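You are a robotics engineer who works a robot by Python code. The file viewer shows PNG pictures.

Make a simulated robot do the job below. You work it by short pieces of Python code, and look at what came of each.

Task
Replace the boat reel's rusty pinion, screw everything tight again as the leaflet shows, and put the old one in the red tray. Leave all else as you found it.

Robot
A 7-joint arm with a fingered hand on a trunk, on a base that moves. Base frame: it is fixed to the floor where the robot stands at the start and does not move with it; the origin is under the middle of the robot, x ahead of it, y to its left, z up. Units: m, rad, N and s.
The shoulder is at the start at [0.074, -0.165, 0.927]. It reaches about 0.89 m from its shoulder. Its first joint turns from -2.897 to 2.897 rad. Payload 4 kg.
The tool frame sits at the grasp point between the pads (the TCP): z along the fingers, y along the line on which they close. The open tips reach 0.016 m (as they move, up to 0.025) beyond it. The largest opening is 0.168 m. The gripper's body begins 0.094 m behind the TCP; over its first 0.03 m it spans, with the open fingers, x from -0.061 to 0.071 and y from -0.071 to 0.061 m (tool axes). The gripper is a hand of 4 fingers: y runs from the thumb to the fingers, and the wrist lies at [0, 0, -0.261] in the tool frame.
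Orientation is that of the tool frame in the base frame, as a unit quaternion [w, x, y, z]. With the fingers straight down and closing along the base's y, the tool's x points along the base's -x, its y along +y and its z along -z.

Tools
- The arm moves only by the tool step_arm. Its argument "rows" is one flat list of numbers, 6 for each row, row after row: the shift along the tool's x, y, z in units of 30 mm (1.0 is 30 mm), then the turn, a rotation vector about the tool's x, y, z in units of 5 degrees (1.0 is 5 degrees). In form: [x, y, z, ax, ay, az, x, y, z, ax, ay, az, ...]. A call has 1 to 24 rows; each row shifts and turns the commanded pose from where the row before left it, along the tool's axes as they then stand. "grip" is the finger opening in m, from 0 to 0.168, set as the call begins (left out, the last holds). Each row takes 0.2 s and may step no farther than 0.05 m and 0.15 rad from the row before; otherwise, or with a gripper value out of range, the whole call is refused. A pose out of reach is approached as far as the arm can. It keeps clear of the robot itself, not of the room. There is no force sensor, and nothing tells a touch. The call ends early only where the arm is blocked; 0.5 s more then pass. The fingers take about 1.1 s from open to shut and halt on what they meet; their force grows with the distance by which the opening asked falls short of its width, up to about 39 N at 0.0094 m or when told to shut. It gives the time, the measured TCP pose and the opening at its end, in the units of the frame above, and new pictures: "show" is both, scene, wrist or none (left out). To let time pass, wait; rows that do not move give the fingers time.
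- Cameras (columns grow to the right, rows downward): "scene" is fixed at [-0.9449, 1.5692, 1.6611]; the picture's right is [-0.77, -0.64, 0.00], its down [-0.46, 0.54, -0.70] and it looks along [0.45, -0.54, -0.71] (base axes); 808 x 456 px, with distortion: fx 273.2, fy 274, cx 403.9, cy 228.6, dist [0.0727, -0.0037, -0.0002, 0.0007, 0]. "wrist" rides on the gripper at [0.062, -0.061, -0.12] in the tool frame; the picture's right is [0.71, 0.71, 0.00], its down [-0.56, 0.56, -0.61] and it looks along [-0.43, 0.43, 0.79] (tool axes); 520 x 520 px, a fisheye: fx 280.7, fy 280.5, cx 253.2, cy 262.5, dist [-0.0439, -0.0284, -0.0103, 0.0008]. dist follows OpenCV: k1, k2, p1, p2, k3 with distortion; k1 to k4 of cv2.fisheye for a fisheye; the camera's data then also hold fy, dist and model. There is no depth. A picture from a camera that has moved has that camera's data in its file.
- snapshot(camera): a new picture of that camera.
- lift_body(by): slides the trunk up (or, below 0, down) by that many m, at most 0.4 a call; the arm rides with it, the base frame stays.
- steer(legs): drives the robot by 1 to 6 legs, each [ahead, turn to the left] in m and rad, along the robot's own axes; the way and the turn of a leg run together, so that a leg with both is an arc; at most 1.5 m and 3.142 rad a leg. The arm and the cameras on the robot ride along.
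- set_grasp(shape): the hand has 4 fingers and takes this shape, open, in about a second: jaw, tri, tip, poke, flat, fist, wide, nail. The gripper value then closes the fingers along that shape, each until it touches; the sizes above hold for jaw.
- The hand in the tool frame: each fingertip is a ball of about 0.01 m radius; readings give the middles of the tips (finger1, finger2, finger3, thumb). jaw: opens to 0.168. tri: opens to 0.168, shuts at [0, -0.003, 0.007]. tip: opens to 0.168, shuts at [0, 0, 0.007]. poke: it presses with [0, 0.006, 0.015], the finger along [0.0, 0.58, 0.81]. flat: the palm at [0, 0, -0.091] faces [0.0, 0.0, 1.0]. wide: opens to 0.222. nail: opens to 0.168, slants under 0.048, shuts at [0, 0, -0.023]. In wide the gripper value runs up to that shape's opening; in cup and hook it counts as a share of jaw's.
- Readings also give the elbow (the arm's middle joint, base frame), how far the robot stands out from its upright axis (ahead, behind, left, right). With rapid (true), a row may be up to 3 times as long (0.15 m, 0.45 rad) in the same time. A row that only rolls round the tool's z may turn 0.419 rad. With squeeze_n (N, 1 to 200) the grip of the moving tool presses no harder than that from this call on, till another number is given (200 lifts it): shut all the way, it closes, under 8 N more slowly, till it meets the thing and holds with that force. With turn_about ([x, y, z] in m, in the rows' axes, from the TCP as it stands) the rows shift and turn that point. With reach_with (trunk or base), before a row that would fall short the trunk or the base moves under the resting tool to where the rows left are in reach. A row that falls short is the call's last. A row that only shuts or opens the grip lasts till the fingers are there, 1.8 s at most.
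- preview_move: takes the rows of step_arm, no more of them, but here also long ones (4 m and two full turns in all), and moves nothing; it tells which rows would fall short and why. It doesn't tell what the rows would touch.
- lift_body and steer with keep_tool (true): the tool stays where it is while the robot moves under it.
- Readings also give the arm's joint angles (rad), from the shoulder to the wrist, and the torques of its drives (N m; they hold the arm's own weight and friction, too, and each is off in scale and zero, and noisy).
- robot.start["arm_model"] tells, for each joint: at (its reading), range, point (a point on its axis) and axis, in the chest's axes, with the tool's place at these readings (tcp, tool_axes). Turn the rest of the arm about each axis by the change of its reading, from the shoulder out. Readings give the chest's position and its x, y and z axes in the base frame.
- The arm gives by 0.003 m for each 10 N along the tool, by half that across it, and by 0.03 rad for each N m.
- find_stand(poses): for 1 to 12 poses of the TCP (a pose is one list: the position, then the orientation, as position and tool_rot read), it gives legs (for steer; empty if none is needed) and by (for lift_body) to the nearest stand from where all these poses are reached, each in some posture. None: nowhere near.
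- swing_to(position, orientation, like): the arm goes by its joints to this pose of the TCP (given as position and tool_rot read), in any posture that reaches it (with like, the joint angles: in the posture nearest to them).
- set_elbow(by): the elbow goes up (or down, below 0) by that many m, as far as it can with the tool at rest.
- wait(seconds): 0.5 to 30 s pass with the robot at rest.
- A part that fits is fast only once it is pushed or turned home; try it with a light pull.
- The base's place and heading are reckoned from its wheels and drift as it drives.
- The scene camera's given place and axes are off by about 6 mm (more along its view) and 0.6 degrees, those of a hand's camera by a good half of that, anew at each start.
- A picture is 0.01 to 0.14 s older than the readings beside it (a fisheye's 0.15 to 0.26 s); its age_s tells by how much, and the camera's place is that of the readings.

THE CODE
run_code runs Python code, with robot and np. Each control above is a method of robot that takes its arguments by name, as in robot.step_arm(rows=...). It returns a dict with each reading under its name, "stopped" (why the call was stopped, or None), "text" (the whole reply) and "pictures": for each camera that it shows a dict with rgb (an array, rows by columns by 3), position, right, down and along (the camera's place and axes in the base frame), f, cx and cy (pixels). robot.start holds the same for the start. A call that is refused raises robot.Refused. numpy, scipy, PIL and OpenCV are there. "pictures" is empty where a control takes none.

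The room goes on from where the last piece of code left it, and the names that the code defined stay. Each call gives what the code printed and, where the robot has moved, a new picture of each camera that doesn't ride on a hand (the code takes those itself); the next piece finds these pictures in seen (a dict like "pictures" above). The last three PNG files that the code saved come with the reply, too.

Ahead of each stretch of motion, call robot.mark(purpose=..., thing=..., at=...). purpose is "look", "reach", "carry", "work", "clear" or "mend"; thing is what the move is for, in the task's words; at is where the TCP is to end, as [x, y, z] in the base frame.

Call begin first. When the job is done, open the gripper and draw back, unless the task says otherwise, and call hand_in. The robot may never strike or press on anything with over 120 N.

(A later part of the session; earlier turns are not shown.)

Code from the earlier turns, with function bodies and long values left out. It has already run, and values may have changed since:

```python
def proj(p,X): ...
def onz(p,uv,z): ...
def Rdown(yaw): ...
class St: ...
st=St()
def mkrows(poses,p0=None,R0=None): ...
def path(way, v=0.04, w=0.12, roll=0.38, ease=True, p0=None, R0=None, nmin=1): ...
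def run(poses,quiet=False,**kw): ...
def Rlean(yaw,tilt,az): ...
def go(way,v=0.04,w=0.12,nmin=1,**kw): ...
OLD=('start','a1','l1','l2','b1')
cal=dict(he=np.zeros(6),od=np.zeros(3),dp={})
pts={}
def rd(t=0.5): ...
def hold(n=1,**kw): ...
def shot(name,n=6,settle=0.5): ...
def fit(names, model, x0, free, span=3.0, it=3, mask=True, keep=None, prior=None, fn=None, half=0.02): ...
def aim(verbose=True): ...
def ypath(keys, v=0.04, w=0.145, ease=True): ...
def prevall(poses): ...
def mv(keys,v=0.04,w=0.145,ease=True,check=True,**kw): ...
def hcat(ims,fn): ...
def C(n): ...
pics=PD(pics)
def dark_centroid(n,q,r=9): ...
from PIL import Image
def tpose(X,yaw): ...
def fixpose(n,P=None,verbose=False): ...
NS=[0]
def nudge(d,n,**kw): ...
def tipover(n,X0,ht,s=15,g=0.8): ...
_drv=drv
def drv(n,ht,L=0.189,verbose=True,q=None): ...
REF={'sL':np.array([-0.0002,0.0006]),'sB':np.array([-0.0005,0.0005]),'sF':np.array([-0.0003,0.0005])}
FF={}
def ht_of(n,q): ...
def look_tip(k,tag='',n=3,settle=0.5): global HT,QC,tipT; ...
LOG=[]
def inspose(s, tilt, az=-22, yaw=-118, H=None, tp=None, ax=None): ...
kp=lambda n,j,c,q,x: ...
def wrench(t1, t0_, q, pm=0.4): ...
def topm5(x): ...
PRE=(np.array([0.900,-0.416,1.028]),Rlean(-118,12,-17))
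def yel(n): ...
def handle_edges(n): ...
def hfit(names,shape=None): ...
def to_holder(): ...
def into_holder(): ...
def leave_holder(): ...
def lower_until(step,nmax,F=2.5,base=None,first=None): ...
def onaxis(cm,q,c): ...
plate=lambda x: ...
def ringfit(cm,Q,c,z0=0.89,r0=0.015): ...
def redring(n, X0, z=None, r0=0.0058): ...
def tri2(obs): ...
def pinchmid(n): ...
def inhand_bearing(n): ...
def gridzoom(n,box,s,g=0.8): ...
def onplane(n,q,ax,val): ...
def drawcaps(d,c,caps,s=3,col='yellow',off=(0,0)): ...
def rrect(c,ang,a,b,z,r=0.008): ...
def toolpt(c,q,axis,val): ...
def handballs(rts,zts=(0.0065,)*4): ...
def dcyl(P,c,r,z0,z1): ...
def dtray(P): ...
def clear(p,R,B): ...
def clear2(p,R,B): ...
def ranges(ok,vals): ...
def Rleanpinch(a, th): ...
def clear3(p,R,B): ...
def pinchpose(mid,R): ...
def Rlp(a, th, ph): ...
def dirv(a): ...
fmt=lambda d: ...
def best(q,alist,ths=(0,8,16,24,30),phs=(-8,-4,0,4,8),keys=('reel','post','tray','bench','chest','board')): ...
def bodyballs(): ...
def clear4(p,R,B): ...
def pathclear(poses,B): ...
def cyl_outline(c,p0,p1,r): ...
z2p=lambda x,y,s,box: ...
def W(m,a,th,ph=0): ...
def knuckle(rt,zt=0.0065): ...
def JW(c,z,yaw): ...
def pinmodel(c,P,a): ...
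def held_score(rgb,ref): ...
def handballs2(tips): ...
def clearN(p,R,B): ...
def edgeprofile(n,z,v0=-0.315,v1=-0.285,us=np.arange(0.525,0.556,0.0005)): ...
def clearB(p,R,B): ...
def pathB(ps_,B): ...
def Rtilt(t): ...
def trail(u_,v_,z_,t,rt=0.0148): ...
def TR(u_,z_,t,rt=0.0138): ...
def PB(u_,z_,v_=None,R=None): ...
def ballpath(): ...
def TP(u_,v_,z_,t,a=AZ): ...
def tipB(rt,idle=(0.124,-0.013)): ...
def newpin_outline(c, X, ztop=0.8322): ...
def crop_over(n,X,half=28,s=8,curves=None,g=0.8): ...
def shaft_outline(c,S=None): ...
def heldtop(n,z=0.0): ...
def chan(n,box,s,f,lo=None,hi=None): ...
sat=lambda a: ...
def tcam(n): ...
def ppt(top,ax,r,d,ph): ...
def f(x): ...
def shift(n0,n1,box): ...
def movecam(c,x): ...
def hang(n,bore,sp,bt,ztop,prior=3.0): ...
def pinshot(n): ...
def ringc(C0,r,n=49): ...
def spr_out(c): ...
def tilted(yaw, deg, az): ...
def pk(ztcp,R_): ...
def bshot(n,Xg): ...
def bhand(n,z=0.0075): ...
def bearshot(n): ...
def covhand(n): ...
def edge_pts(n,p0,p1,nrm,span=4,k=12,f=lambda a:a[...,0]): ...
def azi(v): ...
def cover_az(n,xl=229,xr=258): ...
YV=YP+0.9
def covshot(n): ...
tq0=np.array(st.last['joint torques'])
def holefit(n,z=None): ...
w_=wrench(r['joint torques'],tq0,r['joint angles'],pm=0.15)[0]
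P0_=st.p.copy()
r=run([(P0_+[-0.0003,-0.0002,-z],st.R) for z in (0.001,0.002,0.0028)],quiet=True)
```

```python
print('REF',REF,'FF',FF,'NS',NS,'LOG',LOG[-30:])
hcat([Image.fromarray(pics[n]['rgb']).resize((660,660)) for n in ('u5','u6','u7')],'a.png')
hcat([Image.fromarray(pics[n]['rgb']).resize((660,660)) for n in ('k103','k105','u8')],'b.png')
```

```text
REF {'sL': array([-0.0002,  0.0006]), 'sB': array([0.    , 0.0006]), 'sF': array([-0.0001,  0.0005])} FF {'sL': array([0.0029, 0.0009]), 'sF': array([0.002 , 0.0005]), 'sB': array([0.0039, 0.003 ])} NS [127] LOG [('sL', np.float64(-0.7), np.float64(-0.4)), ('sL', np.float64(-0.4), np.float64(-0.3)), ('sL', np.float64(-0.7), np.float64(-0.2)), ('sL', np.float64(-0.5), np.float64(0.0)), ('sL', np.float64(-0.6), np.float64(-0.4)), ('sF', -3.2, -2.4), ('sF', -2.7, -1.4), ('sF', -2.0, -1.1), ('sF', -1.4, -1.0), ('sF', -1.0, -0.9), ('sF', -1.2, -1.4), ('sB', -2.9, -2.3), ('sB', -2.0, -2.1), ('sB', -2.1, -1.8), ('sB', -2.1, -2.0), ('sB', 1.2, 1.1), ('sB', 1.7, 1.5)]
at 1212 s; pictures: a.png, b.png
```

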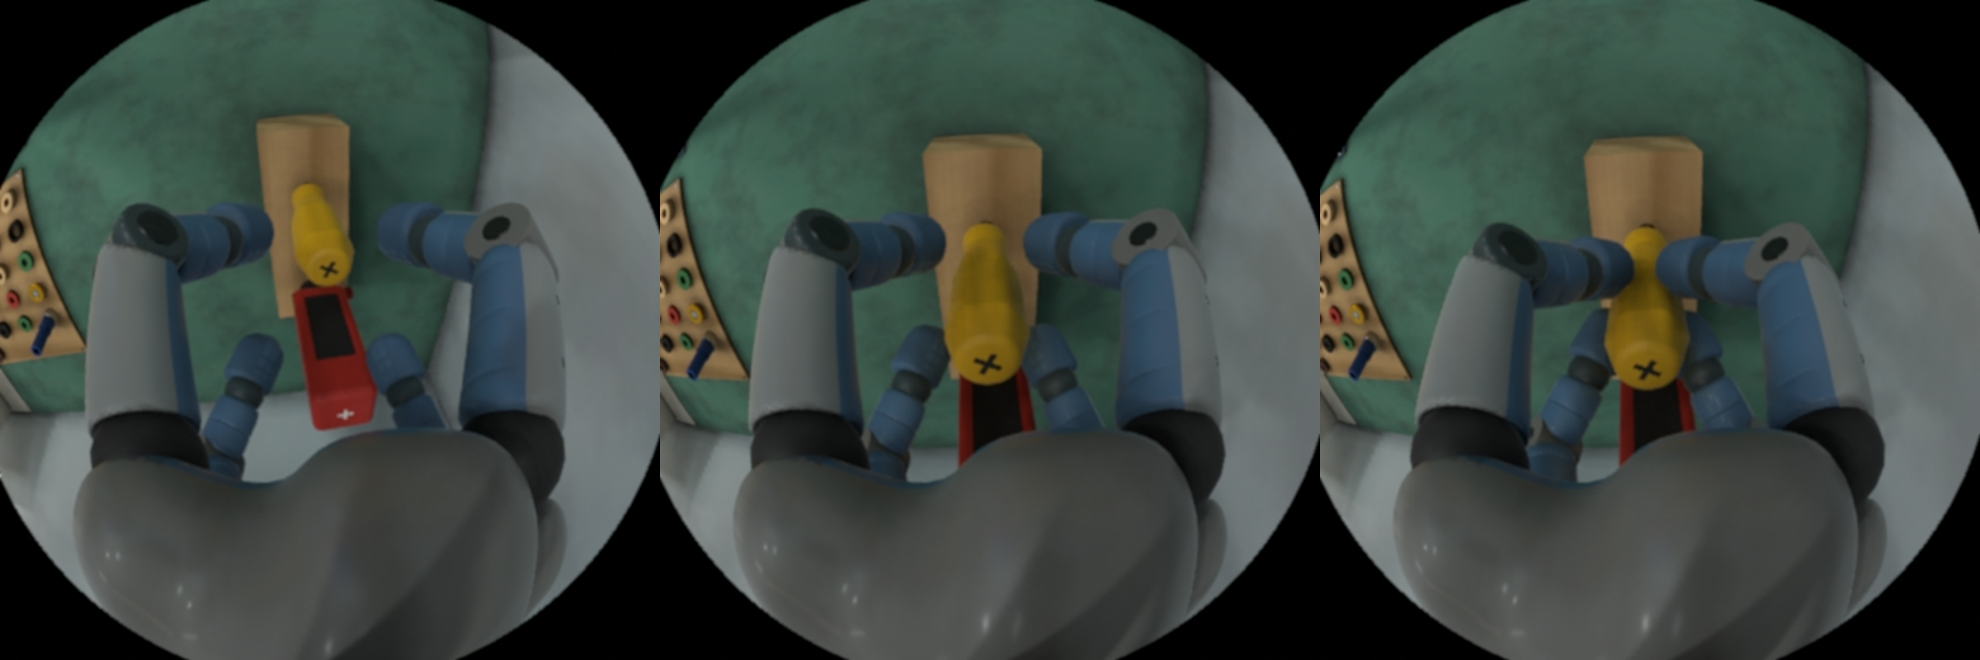

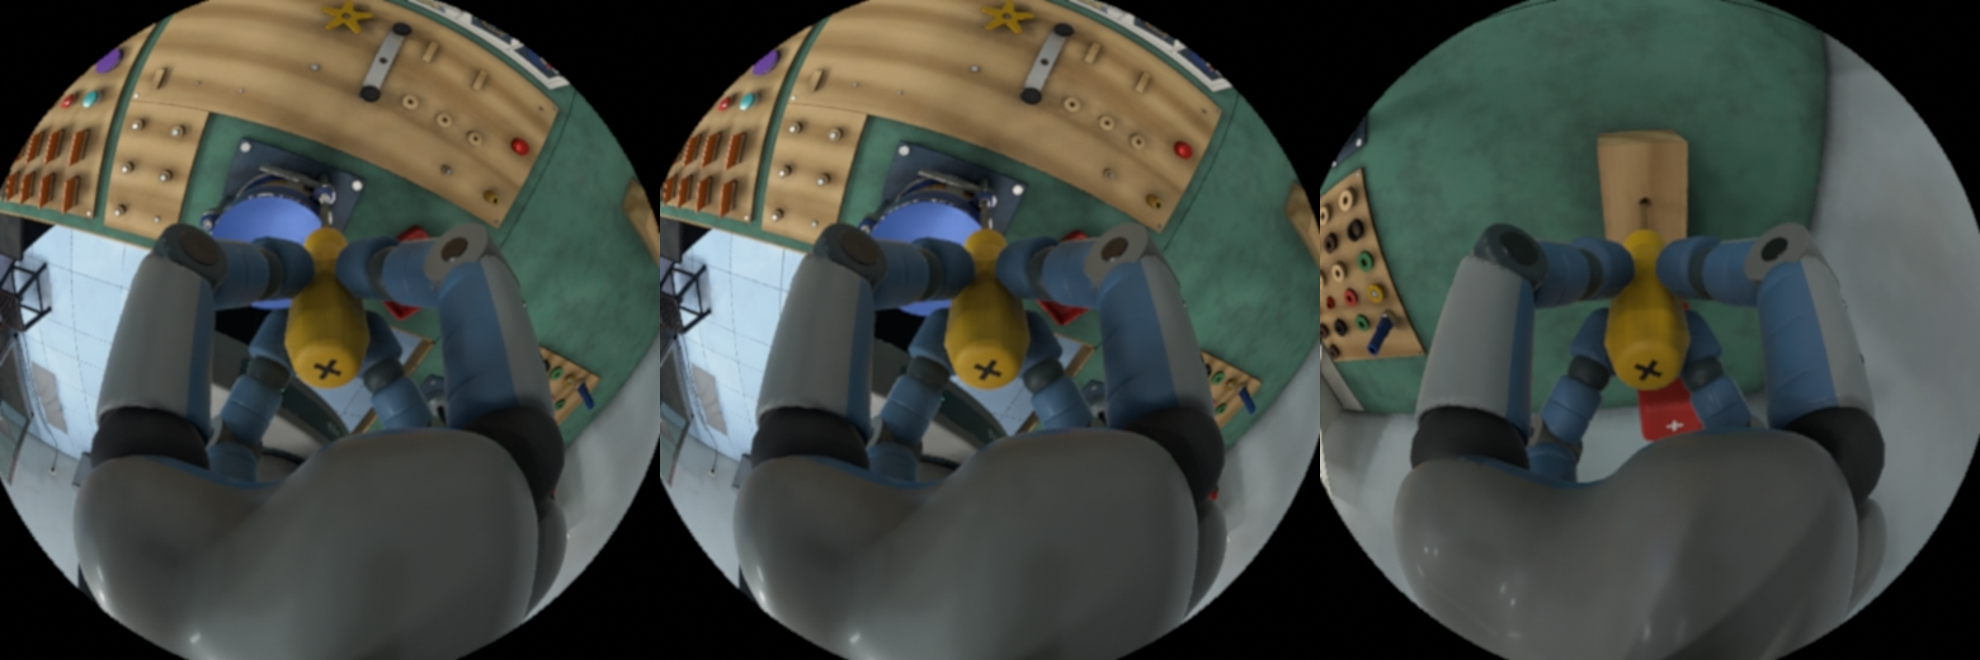

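```python
robot.mark(purpose='clear',thing='cover',at=[0.51,-0.115,0.99])
aim(True); P0_=st.p.copy()
r=run([(P0_+[0.0003,0,0.002],st.R),(P0_+[0.0004,0,0.0032],st.R)],quiet=True)
r=hold(grip=0.12,quiet=True); print(r['grip_width'],r['fingertips'])
if r['grip_width']<0.112: r=rd(0.5); print(r['grip_width'])
aim(False); x0,y0=st.p[:2]
keys=[((x0,y0,0.925),YV,0.012),((x0,y0-0.003,0.972),YV,0.025),((0.50,-0.08,0.988),-122,0.03),((0.515,-0.118,0.992),-120,0.025)]
r=mv(keys)
shot('x11'); fixpose('x11',verbose=True)
Image.fromarray(pics['x11']['rgb']).resize((1040,1040)).save('a.png')
def scr(n,k,half=16,s=16):
    P_=np.array(pts[k]); post=P_.copy(); post[2]=0.878
    return crop_over(n,P_,half=half,s=s,curves=lambda c:[ringc(P_+[0,0,0.004],0.0045),ringc(post,0.009)])
hcat([scr('x11',k) for k in('sF','sL','sB')],'b.png')
```

```text
aim-tracked mm [-0.1 -0.4 -0.2]
0.1188 [[0.0706, -0.0006, 0.0073], [-0.0001, 0.0697, 0.006], [-0.0684, -0.0001, 0.0069], [-0.0003, -0.0696, 0.0056]]
t 1215.9 pos [0.5144, -0.1168, 0.9917] err mm [-0.6  1.2 -0.3] rot err deg [-0.2  -0.11 -0.41] grip 0.1184 stopped None
x11 ['boltBL', 'boltBR', 'boltFL', 'boltFR', 'T1'] [ 0.25 -1.97  0.02 -0.    0.01  0.02] cost 1.7
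at 1216 s; pictures: scene, a.png, b.png
```

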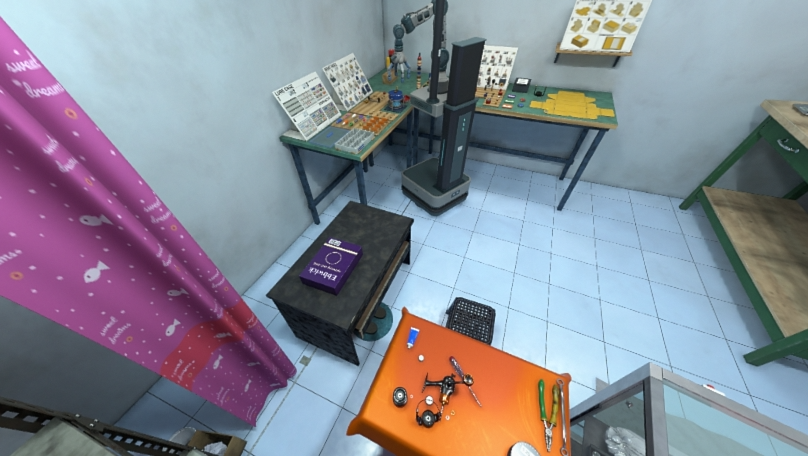

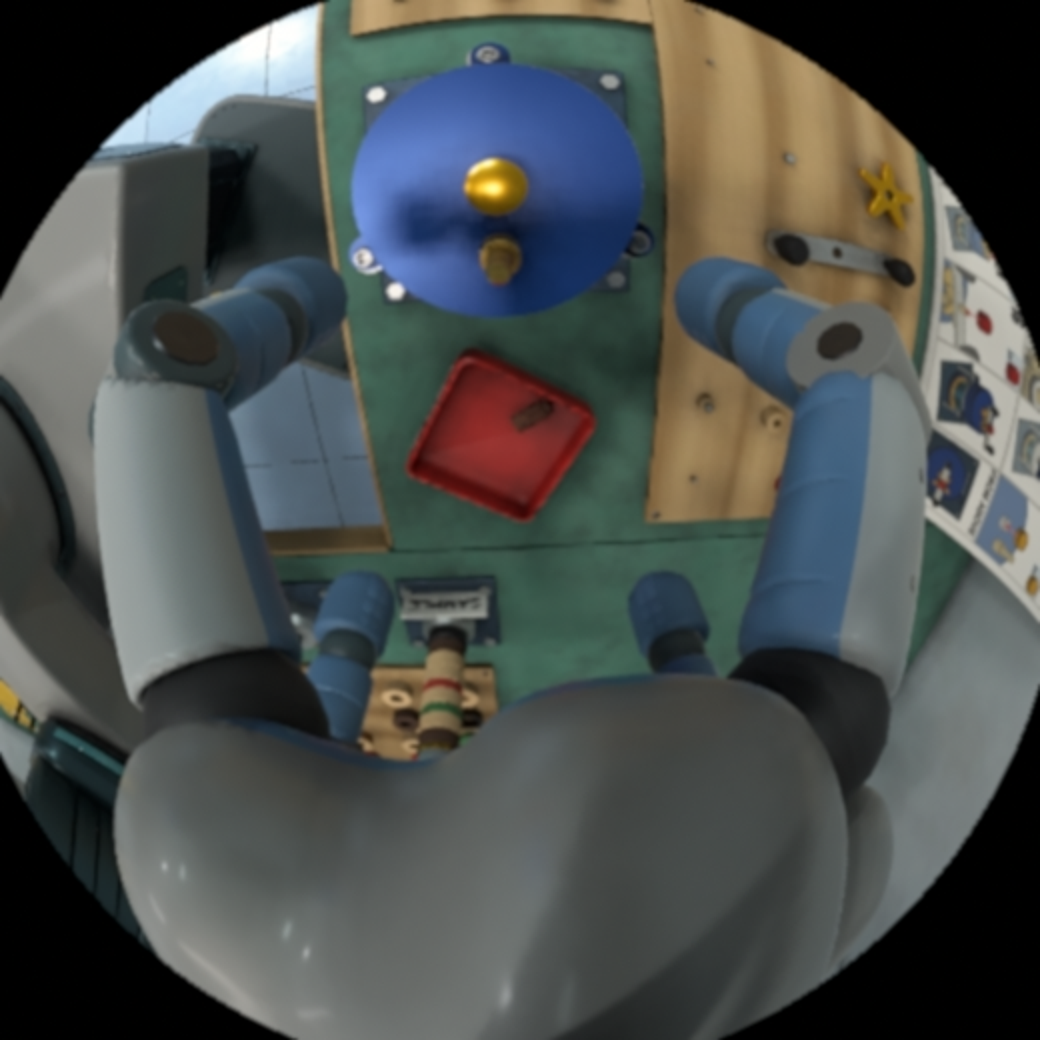

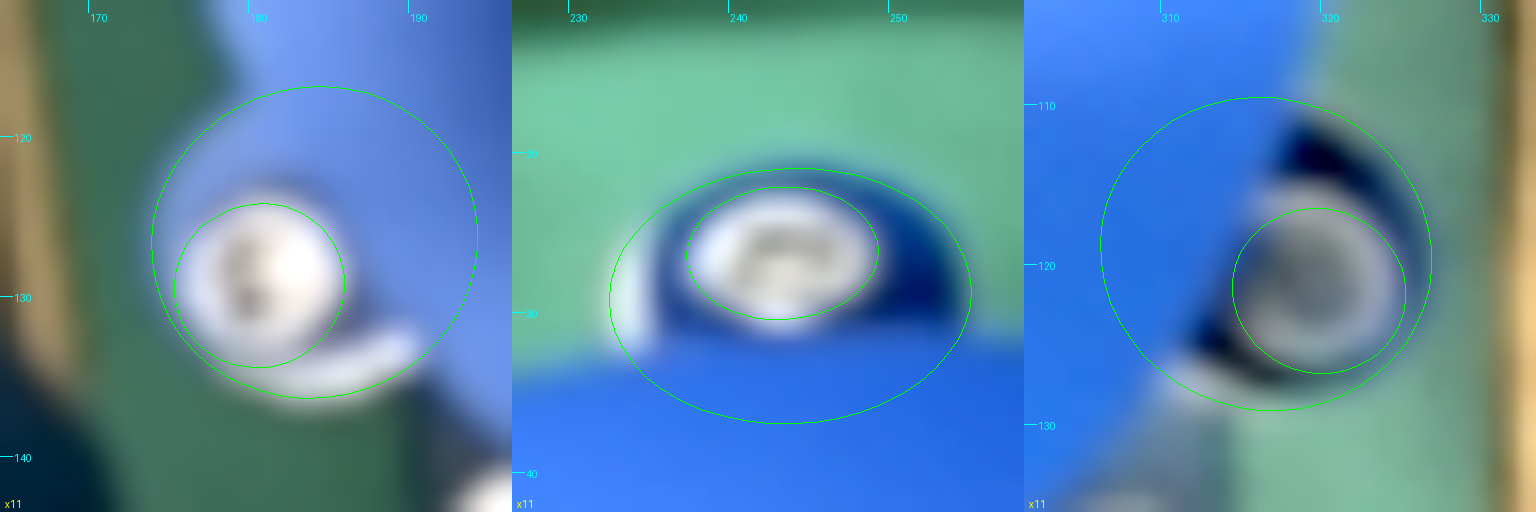

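```python
cand=[]
for n in pics:
    if n in OLD or pics[n].get('model')!='fisheye' or n[0] in 'pwxf': continue
    try: c=C(n)
    except Exception: continue
    q=proj(c,[0.4913,-0.0494,0.909]); d=c['position']-[0.4913,-0.0494,0.909]
    if 20<q[0]<500 and 30<q[1]<200 and np.hypot(*d[:2])<0.06: cand.append((n,np.round(d,3).tolist(),np.round(q).tolist()))
print(len(cand)); print(cand[:40])
x=fit(['x11'],topm5,np.array([0.4913,-0.0496,0.909,0,0]),[0,1,2],half=0.07,span=4); print('x11',x,fit.rms)
```

```text
31
[('n1', [-0.006, 0.051, 0.165], [249.0, 162.0]), ('n2', [-0.008, 0.051, 0.164], [250.0, 163.0]), ('n5', [-0.004, 0.051, 0.164], [248.0, 162.0]), ('n8', [-0.006, 0.054, 0.165], [246.0, 164.0]), ('n10', [0.013, 0.052, 0.165], [235.0, 163.0]), ('s4', [-0.045, 0.033, 0.155], [267.0, 173.0]), ('s5', [-0.047, 0.037, 0.151], [269.0, 179.0]), ('d12', [0.013, 0.05, 0.25], [206.0, 115.0]), ('k15', [0.024, -0.018, 0.25], [270.0, 108.0]), ('k56', [0.019, 0.014, 0.249], [251.0, 104.0]), ('k57', [0.02, 0.013, 0.25], [249.0, 105.0]), ('k58', [0.02, 0.014, 0.24], [249.0, 107.0]), ('k61', [0.019, 0.014, 0.25], [249.0, 104.0]), ('k62', [0.019, 0.015, 0.24], [250.0, 107.0]), ('k64', [0.018, 0.016, 0.25], [250.0, 104.0]), ('k65', [0.019, 0.016, 0.241], [251.0, 107.0]), ('k67', [0.018, 0.015, 0.25], [250.0, 103.0]), ('k68', [0.02, 0.017, 0.25], [251.0, 106.0]), ('k69', [0.019, 0.018, 0.241], [253.0, 107.0]), ('k71', [0.017, 0.017, 0.251], [253.0, 105.0]), ('k72', [0.017, 0.015, 0.251], [252.0, 103.0]), ('k73', [0.016, 0.016, 0.239], [253.0, 105.0]), ('k75', [0.017, 0.015, 0.248], [252.0, 103.0]), ('k76', [0.016, 0.017, 0.241], [255.0, 105.0]), ('k77', [0.016, 0.015, 0.244], [253.0, 103.0]), ('k78', [0.019, 0.016, 0.244], [252.0, 105.0]), ('k79', [0.018, 0.016, 0.239], [253.0, 106.0]),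 ('k81', [0.018, 0.017, 0.248], [253.0, 105.0]), ('k82', [0.018, 0.014, 0.249], [251.0, 104.0]), ('k83', [0.018, 0.016, 0.239], [252.0, 106.0]), ('k112', [0.005, 0.057, 0.254], [207.0, 123.0])]
x11 [ 0.4918 -0.0486  0.9097  0.      0.    ] 0.2411452343116629
at 1216 s; pictures: none, as the robot has not moved
```

```python
for n in ['n1','n2','n10','s4','k15','k56','k58','k64','k75','x11']:
    if n not in cal['dp']: fixpose(n)
    x=fit([n],topm5,np.array([0.4913,-0.0496,0.909,0,0]),[0,1,2],half=0.07,span=4); print(n,np.round(x,4),round(fit.rms,2))
hcat([scr('k15',k) for k in('sF','sL','sB')],'a.png')
hcat([scr('k56',k) for k in('sF','sL','sB')],'b.png')
```

```text
n1 [ 0.4925 -0.0529  0.9112  0.      0.    ] 0.47
n2 [ 0.4913 -0.0512  0.9116  0.      0.    ] 1.0
n10 [ 0.4915 -0.0509  0.9084  0.      0.    ] 0.7
s4 [ 0.4933 -0.0504  0.9118  0.      0.    ] 0.86
k15 [ 0.4916 -0.0498  0.9094  0.      0.    ] 0.14
k56 [ 0.4914 -0.0486  0.9103  0.      0.    ] 0.24
k58 [ 0.4914 -0.0487  0.9098  0.      0.    ] 0.25
k64 [ 0.4914 -0.0486  0.9105  0.      0.    ] 0.25
k75 [ 0.4915 -0.0486  0.9106  0.      0.    ] 0.24
x11 [ 0.4918 -0.0486  0.9097  0.      0.    ] 0.24
at 1216 s; pictures: a.png, b.png
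```

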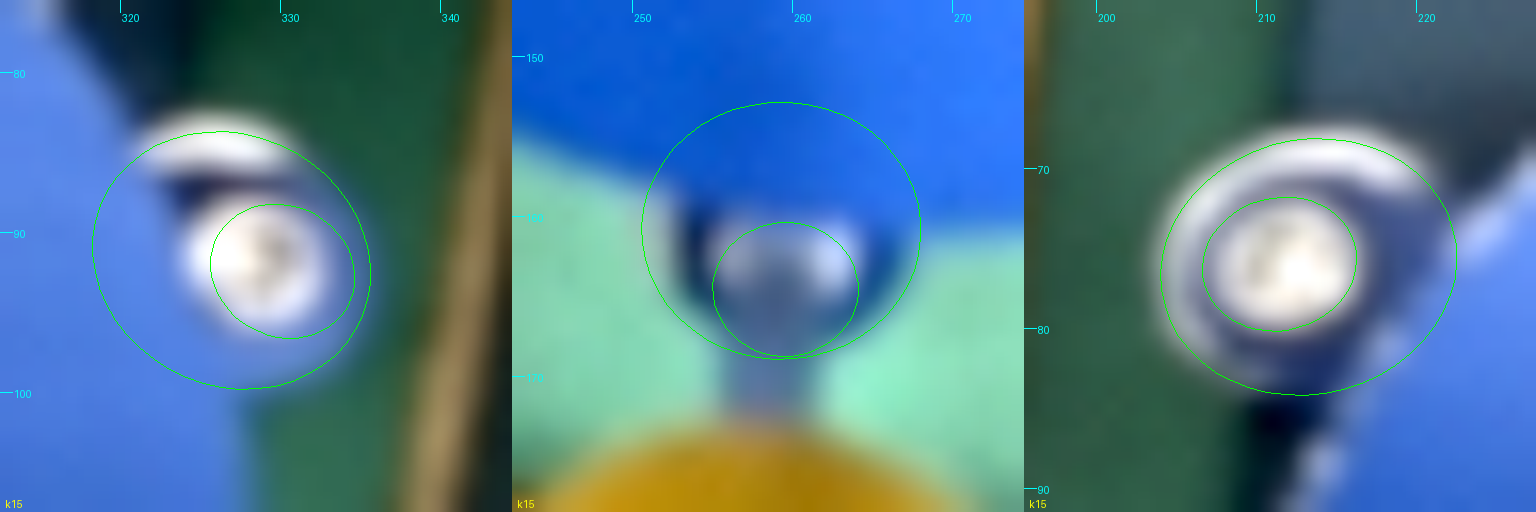

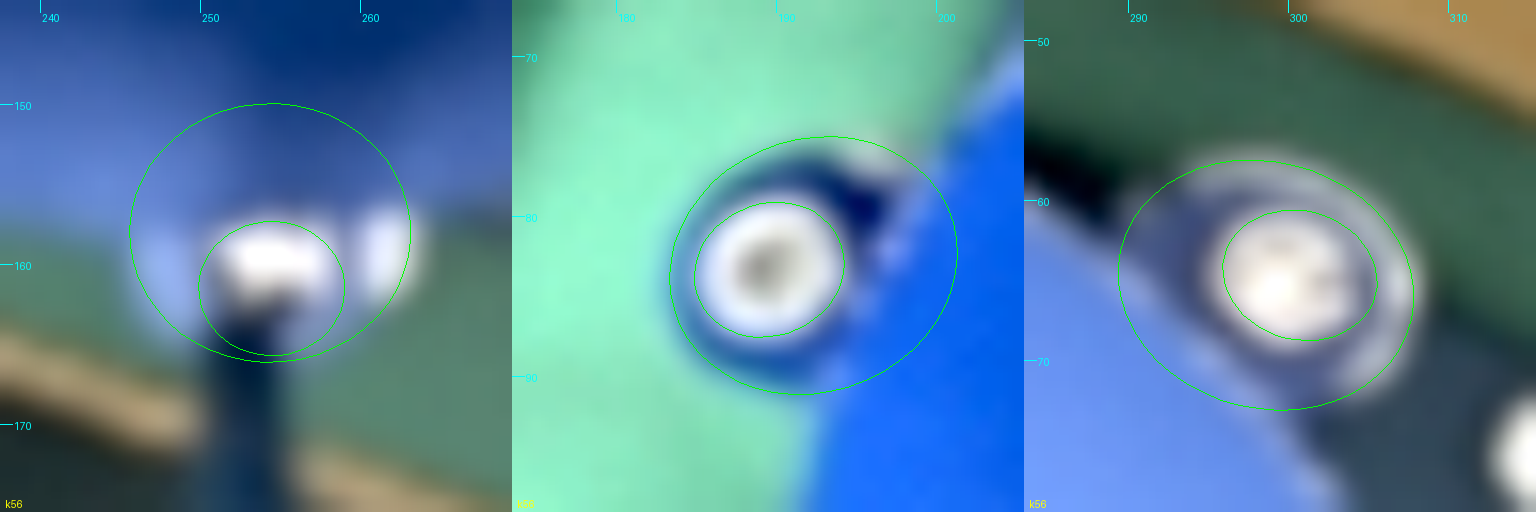

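```python
robot.mark(purpose='reach',thing='yellow screwdriver',at=[0.9107,-0.418,0.9605])
aim(False)
ps_=path([((0.62,-0.18,1.03),Rdown(-119)),((0.83,-0.36,1.042),Rlean(-118,8,-17)),((0.885,-0.404,1.034),Rlean(-118,11,-17))],v=0.04,w=0.12)
ps_=ps_[:-1]+path([PRE],v=0.012,p0=ps_[-2][0],R0=ps_[-2][1],ease=False); print(len(ps_)); prevall(ps_)
r=run(ps_,grip=0.066); st.yaw=-118
shot('u9'); print(st.last['joint angles'])
hcat([Image.fromarray(pics[n]['rgb']).resize((900,900)) for n in ('u9','u5')],'a.png')
for n in('u9','u5','u4'):
    q=dark_centroid(n,dark_centroid(n,np.array([259.,212.]),r=8),r=6); print(n,q,onz(C(n),q,0.996),C(n)['tcp'])
```

```text
16
t 1220.0 pos [0.897, -0.4189, 1.0301] err mm [-3.  -2.9  2.1] rot err deg [-0.26  0.19 -0.44] grip 0.0652 stopped None
[0.52, -0.562, 0.782, 0.841, 0.148, 1.306, 0.206]
u9 [261.2099 212.1813] [ 0.9075 -0.4206  0.996 ] [ 0.8966 -0.4192  1.031 ]
u5 [259.023  211.9627] [ 0.9086 -0.4204  0.996 ] [ 0.8992 -0.4188  1.0312]
u4 [258.7343 217.4336] [ 0.9071 -0.4206  0.996 ] [ 0.898  -0.4173  1.0272]
at 1221 s; pictures: scene, a.png
```

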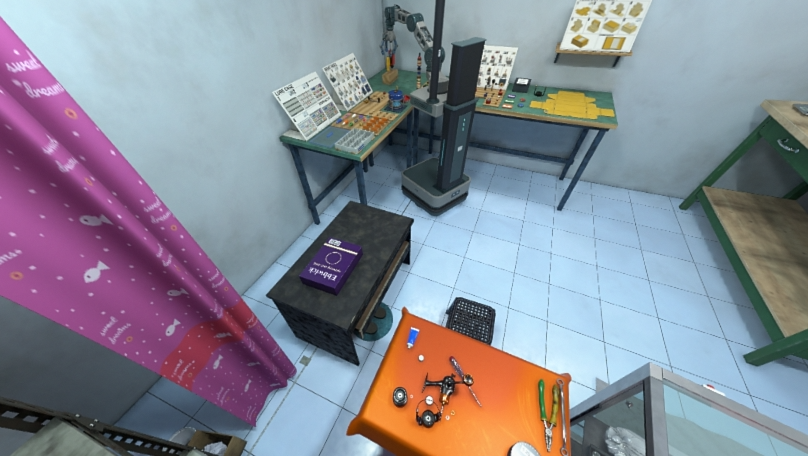

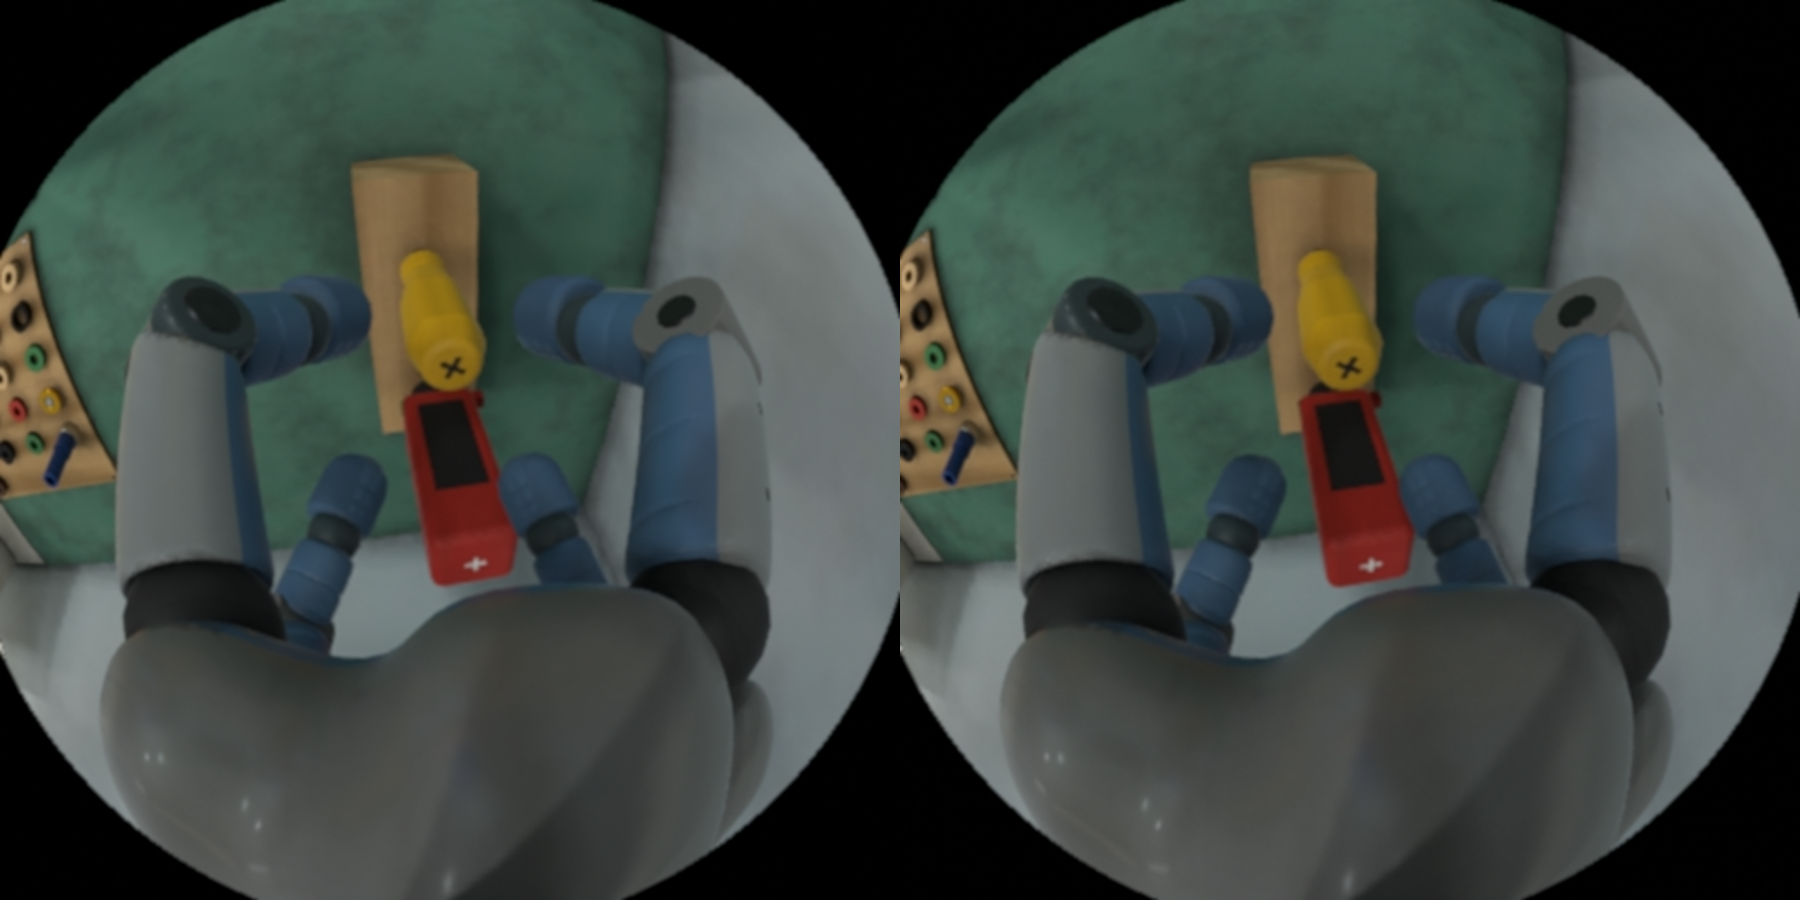

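```python
aim(True)
GP2=(np.array([0.9107,-0.4183,0.9604]),Rlean(-118,2.8,-22))
r=go([(GP2[0]+[-0.002,0.001,0.032],Rlean(-118,6,-20)),GP2],v=0.014,w=0.06,grip=0.052)
shot('u10')
for n in('u10','u6','u7'):
    q=dark_centroid(n,dark_centroid(n,np.array([258.,288.]),r=9),r=8); print(n,np.round(q,1),np.round(C(n)['tcp'],4),np.round(_drv(n,0.0355,0.189,False,q)[0]*1000,1))
hcat([gridzoom(n,[190,160,320,330],5) for n in ('u10','u6','u7')],'a.png')
```

```text
aim-tracked mm [-3.3 -2.7  2.4]
t 1222.4 pos [0.9103, -0.4182, 0.9601] err mm [-0.4  0.1 -0.3] rot err deg [-0.31 -0.24 -0.77] grip 0.0516 stopped None
u10 [251.6 295.9] [ 0.9105 -0.418   0.9598] [ -4.   -1.3 153.5]
u6 [258.1 286.6] [ 0.9096 -0.4231  0.9606] [  1.   -1.7 153.5]
u7 [257.8 291.3] [ 0.9086 -0.421   0.9619] [  0.4   0.6 153.5]
at 1223 s; pictures: scene, a.png
```

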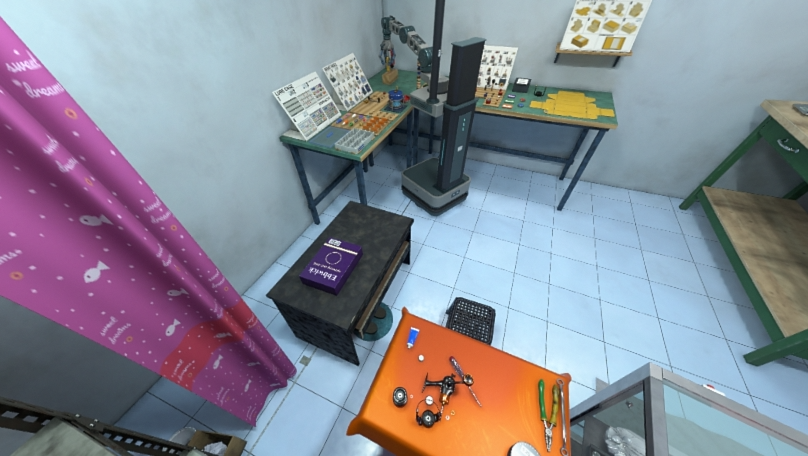

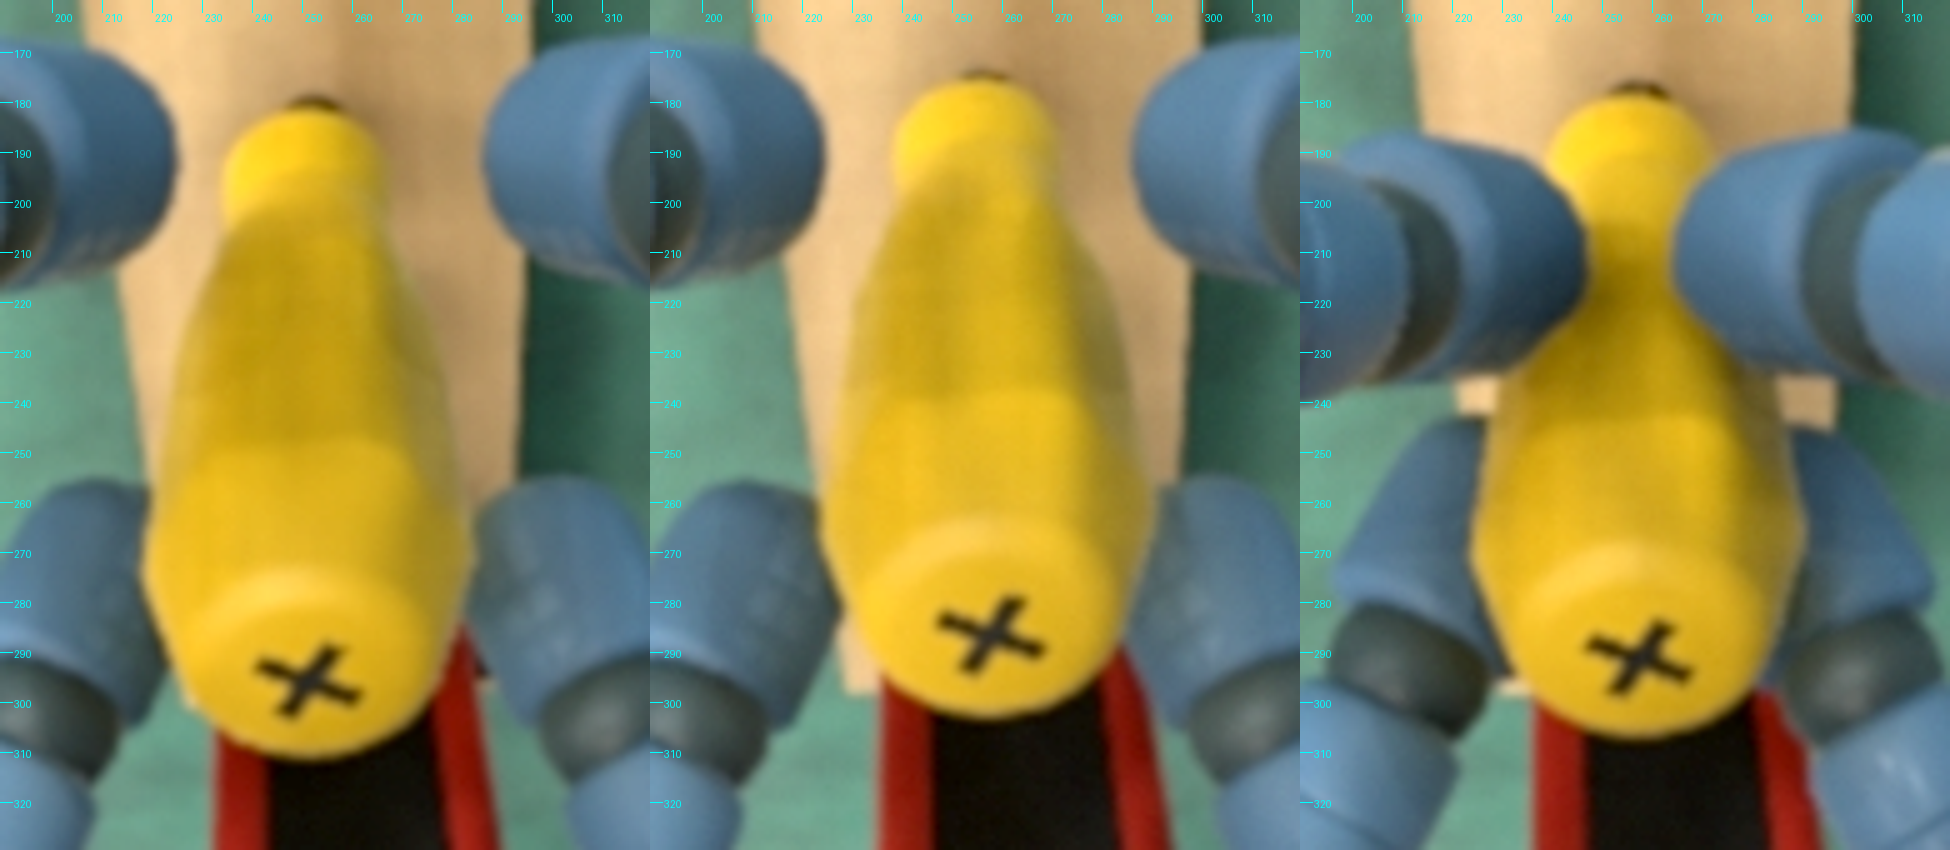

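```python
c=C('u10'); a_=toolpt(c,np.array([251.6,295.9]),2,-0.0362); b_=toolpt(c,np.array([257.3,290.5]),2,-0.0362); d_=c['Rt']@(a_-b_); print(np.round(d_*1000,1))
aim(True); r=nudge([d_[0],d_[1],0.0007],2)
r=hold(grip=0.031,squeeze_n=25,quiet=True); print(r['grip_width']); r=hold(grip=0.0,quiet=True); print(r['grip_width'],r['fingertips'])
shot('u11'); QC=dark_centroid('u11',dark_centroid('u11',np.array([257.5,291.]),r=9),r=8); HT=ht_of('u11',QC); tp_,ax_=drv('u11',HT,verbose=False); tipT=tp_.copy(); print(QC,HT,tp_,ax_,C('u11')['tcp'],st.last['fingertips'])
hcat([gridzoom(n,[190,160,320,330],5) for n in ('u11','u7')],'a.png')
```

```text
[-1.4 -3.8  0. ]
  aim-tracked mm [ 0.5 -0.2 -0.2]
0.0323
0.0321 [[0.0195, -0.0006, 0.0061], [0.0005, 0.0207, 0.005], [-0.0206, 0.0, 0.0042], [0.0007, -0.0208, 0.0035]]
[257.1003 292.6546] 0.03514274682689509 [ 0.0007 -0.0023  0.1538] [-0.006   0.0174 -0.9998] [ 0.9092 -0.4223  0.9602] [[0.0195, -0.0006, 0.0061], [0.0005, 0.0207, 0.005], [-0.0206, 0.0, 0.0042], [0.0007, -0.0208, 0.0035]]
at 1226 s; pictures: scene, a.png
```

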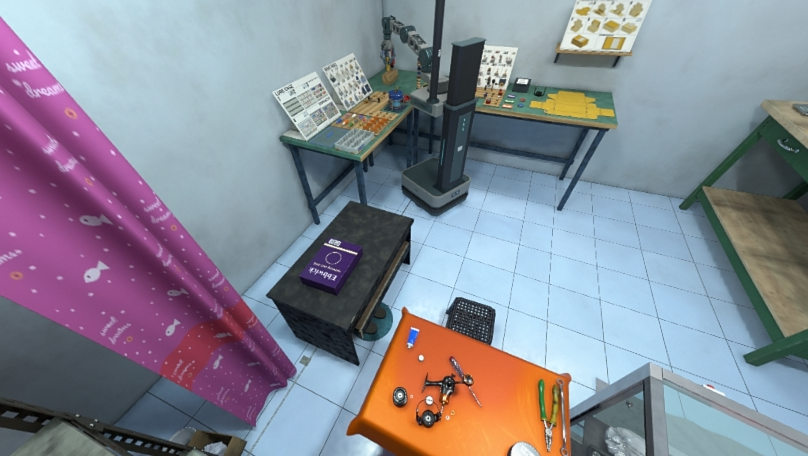

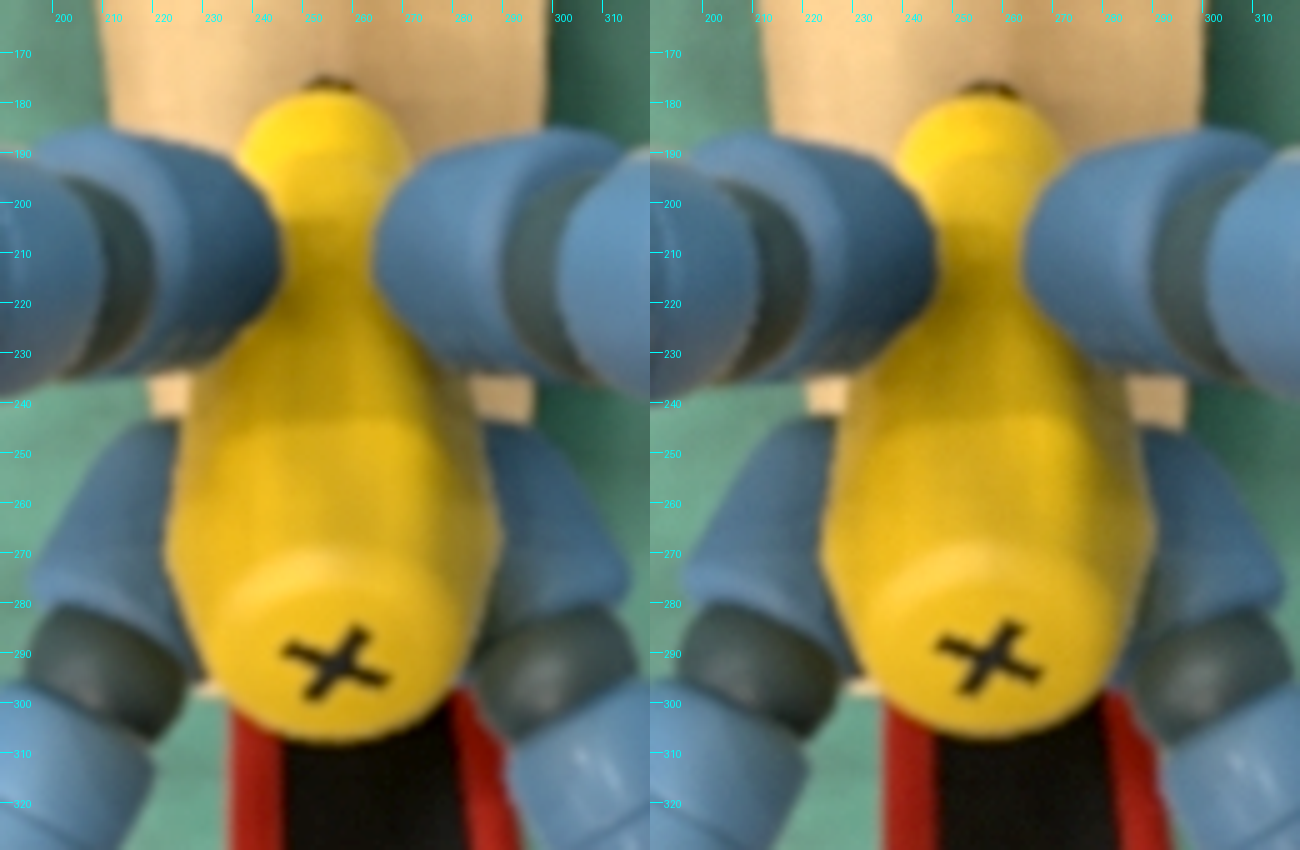

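```python
aim(True)
T_=st.p+st.R@tp_; A_=st.R@ax_; Hn=T_+A_*(0.8704-T_[2])/A_[2]; print('tip',T_,'mouth in cmd frame',Hn,'depth',0.8704-T_[2],'tilt',np.degrees(np.arccos(A_[2])),azi(-A_))
robot.mark(purpose='carry',thing='screwdriver to the back screw',at=[0.5527,-0.0566,1.05])
way=[inspose(0.045,3.5,H=Hn),inspose(0.02,4.9,H=Hn),inspose(0,6.3,H=Hn),inspose(-0.012,7.5,H=Hn)]
print([np.round(w_[0],4) for w_ in way],st.p)
ps_=path(way,v=0.012,w=0.06,ease=False); ps_=[(st.p*0.7+ps_[0][0]*0.3,st.R)]+ps_; prevall(ps_)
r=run(ps_); print(r['joint torques'],r['grip_width'])
if not r['stopped'] and r['grip_width']>0.028:
    p1=path([(np.array([0.875,-0.397,1.052]),Rlean(-118,5,-22)),(np.array([0.85,-0.375,1.065]),Rdown(-118))],v=0.025,w=0.08,ease=False)
    hv=tpose(pts['sB']+[0,0.0006,0.0125],120)[0]; sp,sR=st.p.copy(),st.R.copy(); st.p=p1[-1][0]; st.yaw=-118
    p2=ypath([((0.62,-0.125,1.072),95),((hv[0]+0.008,hv[1]-0.006,1.068),120,0.025),(hv,120,0.007)],v=0.04,w=0.3,ease=False); st.p,st.R=sp,sR
    ps_=p1+p2; print(len(ps_)); prevall(ps_); r=run(ps_,rapid=True); st.yaw=120
    e=look_tip('sB','hover')
    hcat([tipover('k%d'%NS[0],pts['sB']+[0,0,0.004],HT),Image.fromarray(pics['k%d'%NS[0]]['rgb']).resize((690,690))],'a.png')
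```

```text
aim-tracked mm [ 0.2 -1.  -0.1]
tip [ 0.9146 -0.4241  0.8072] mouth in cmd frame [ 0.9126 -0.4238  0.8704] depth 0.06319921985764088 tilt 1.8969815515802764 -8.456871162875165
[array([ 0.9062, -0.421 ,  0.979 ]), array([ 0.9018, -0.4192,  1.0037]), array([ 0.8967, -0.4171,  1.0233]), array([ 0.8923, -0.4154,  1.0348])] [ 0.9094 -0.423   0.961 ]
t 1228.1 pos [0.8929, -0.4148, 1.0327] err mm [ 0.6  0.6 -2.1] rot err deg [-0.33  0.19 -0.58] grip 0.0323 stopped None
[0.01, 0.74, -25.87, -7.08, 0.02, -0.16, -0.03] 0.0323
22
PREVIEW would fall short: row 21, 22 (row 21: the arm would meet the robot's body; short by 0.005 m and 0.0 rad; another posture of the arm reaches the last pose; with reach_with the robot looks for a place from which the rows are in reach)
fingertips at the last pose, as now bent (base frame): [[0.563, -0.071, 1.046], [0.535, -0.064, 1.045], [0.543, -0.035, 1.045], [0.572, -0.043, 1.046]]
Traceback (most recent call last):
  File "code413", line 12, in <module>
    ps_=p1+p2; print(len(ps_)); prevall(ps_); r=run(ps_,rapid=True); st.yaw=120
                                ~~~~~~~^^^^^
  File "code48", line 17, in prevall
    if not t.startswith('every row'): print('PREVIEW',t); raise RuntimeError('not in reach')
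                                                          ^^^^^^^^^^^^^^^^^^^^^^^^^^^^^^^^^^
RuntimeError: not in reach
at 1228 s; pictures: scene
```

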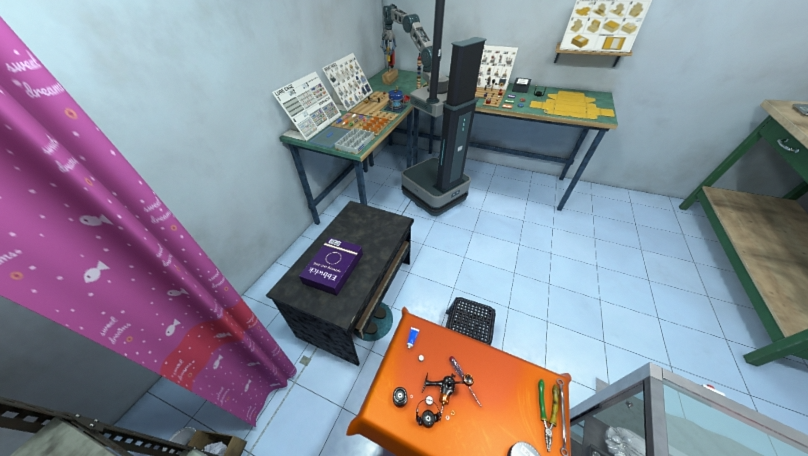

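```python
aim(True)
def route(y1,yend):
    p1=path([(np.array([0.875,-0.397,1.052]),Rlean(-118,5,-22)),(np.array([0.85,-0.375,1.065]),Rdown(-118))],v=0.025,w=0.08,ease=False)
    hv=tpose(pts['sB']+[0,0.0006,0.0125],yend)[0]; sp,sR=st.p.copy(),st.R.copy(); st.p=p1[-1][0]; st.yaw=-118
    p2=ypath([((0.62,-0.125,1.072),y1),((hv[0]+0.008,hv[1]-0.006,1.068),yend,0.025),(hv,yend,0.007)],v=0.04,w=0.3,ease=False); st.p,st.R=sp,sR
    return p1+p2
for y1,ye in((95,120),(60,120),(20,120),(80,110),(60,100),(40,80),(0,40)):
    ps_=route(y1,ye); sub=ps_ if len(ps_)<=24 else [ps_[i] for i in np.unique(np.linspace(0,len(ps_)-1,24).round().astype(int))]
    print(y1,ye,len(ps_),robot.preview_move(rows=mkrows(sub))['text'][:170])
for n in ['k86','k88','k90','k92','k94','k96','k98','k100','k102','k110','k112','k113','k114','k116','k118','k120','k122','k124']:
    l=pics[n]['last']; R_=pics[n]['cmd'][1]; print(n,np.round(pics[n]['cmd'][0],3),round(np.degrees(np.arctan2(R_[1,1],R_[0,1]))-90),np.round(l['joint angles'],2),l.get('elbow'))
```

```text
aim-tracked mm [ 0.1  0.5 -0.7]
95 120 22 would fall short: row 21, 22 (row 21: the arm would meet the robot's body; short by 0.005 m and 0.0 rad; another posture of the arm reaches the last pose; with reach_with
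60 120 20 would fall short: row 19, 20 (row 19: the arm would meet the robot's body; short by 0.007 m and 0.0 rad; another posture of the arm reaches the last pose; with reach_with
20 120 20 would fall short: row 19, 20 (row 19: the arm would meet the robot's body; short by 0.006 m and 0.0 rad; another posture of the arm reaches the last pose; with reach_with
80 110 21 would fall short: row 20, 21 (row 20: the arm would meet the robot's body; short by 0.006 m and 0.0 rad; another posture of the arm reaches the last pose; with reach_with
60 100 20 would fall short: row 19, 20 (row 19: the arm would meet the robot's body; short by 0.005 m and 0.0 rad; another posture of the arm reaches the last pose; with reach_with
40 80 19 would fall short: row 18, 19 (row 18: the arm would meet the robot's body; short by 0.007 m and 0.0 rad; another posture of the arm reaches the last pose; with reach_with
0 40 18 would fall short: row 17, 18 (row 17: the arm would meet the robot's body; short by 0.006 m and 0.0 rad; another posture of the arm reaches the last pose; with reach_with
k86 [ 0.553 -0.056  1.035] -185 [ 0.16 -1.24 -0.17  2.11  0.01  1.2   2.56] [0.3793, -0.2739, 1.3673]
k88 [ 0.553 -0.054  1.021] -185 [ 0.15 -1.24 -0.15  2.13  0.01  1.16  2.56] [0.3811, -0.2742, 1.3652]
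k90 [ 0.553 -0.055  1.033] -185 [ 0.16 -1.25 -0.16  2.1  -0.    1.2   2.56] [0.383, -0.2718, 1.3643]
k92 [ 0.554 -0.056  1.021] -240 [ 0.3  -1.41 -0.06  2.04  0.    1.17 -2.74] [0.384, -0.2741, 1.3662]
k94 [ 0.553 -0.054  1.022] -185 [ 0.13 -1.22 -0.16  2.14  0.01  1.17  2.56] [0.3811, -0.2703, 1.3644]
k96 [ 0.553 -0.054  1.034] -185 [ 0.14 -1.23 -0.17  2.12  0.02  1.2   2.55] [0.3787, -0.2701, 1.3677]
k98 [ 0.554 -0.055  1.023] -240 [ 0.3  -1.41 -0.06  2.04  0.02  1.17 -2.74] [0.3824, -0.277, 1.3657]
k100 [ 0.555 -0.054  1.034] -185 [ 0.13 -1.21 -0.17  2.11  0.    1.2   2.56] [0.3804, -0.2704, 1.3646]
k102 [ 0.556 -0.057  1.022] -240 [ 0.3  -1.4  -0.06  2.04  0.    1.16 -2.75] [0.3843, -0.2776, 1.3634]
k110 [ 0.552 -0.054  1.043] -185 [ 0.42 -1.54 -0.    1.91  0.01  1.24  2.59] [0.3837, -0.2825, 1.365]
k112 [ 0.55  -0.055  1.037] -95 [ 0.4  -1.52 -0.03  1.94  0.01  1.22  1.02] [0.3808, -0.2782, 1.364]
k113 [ 0.553 -0.056  1.037] -240 [ 0.37 -1.48 -0.04  1.95  0.01  1.22 -2.74] [0.3832, -0.2793, 1.3646]
k114 [ 0.551 -0.055  1.05 ] -185 [ 0.32 -1.44 -0.07  1.96  0.02  1.26  2.57] [0.3815, -0.2805, 1.3632]
k116 [ 0.552 -0.052  1.046] -185 [ 0.31 -1.44 -0.06  1.96  0.02  1.25  2.58] [0.3869, -0.2747, 1.3664]
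k118 [ 0.555 -0.053  1.036] -240 [ 0.34 -1.46 -0.05  1.96  0.01  1.23 -2.74] [0.3853, -0.2741, 1.3643]
k120 [ 0.553 -0.053  1.037] -185 [ 0.24 -1.34 -0.11  2.03  0.01  1.23  2.57] [0.386, -0.2765, 1.3661]
k122 [ 0.553 -0.053  1.05 ] -185 [ 0.3  -1.41 -0.08  1.97  0.01  1.26  2.58] [0.3825, -0.2769, 1.366]
k124 [ 0.555 -0.055  1.037] -240 [ 0.34 -1.44 -0.05  1.96  0.    1.23 -2.74] [0.3843, -0.2768, 1.365]
at 1228 s; pictures: scene
```

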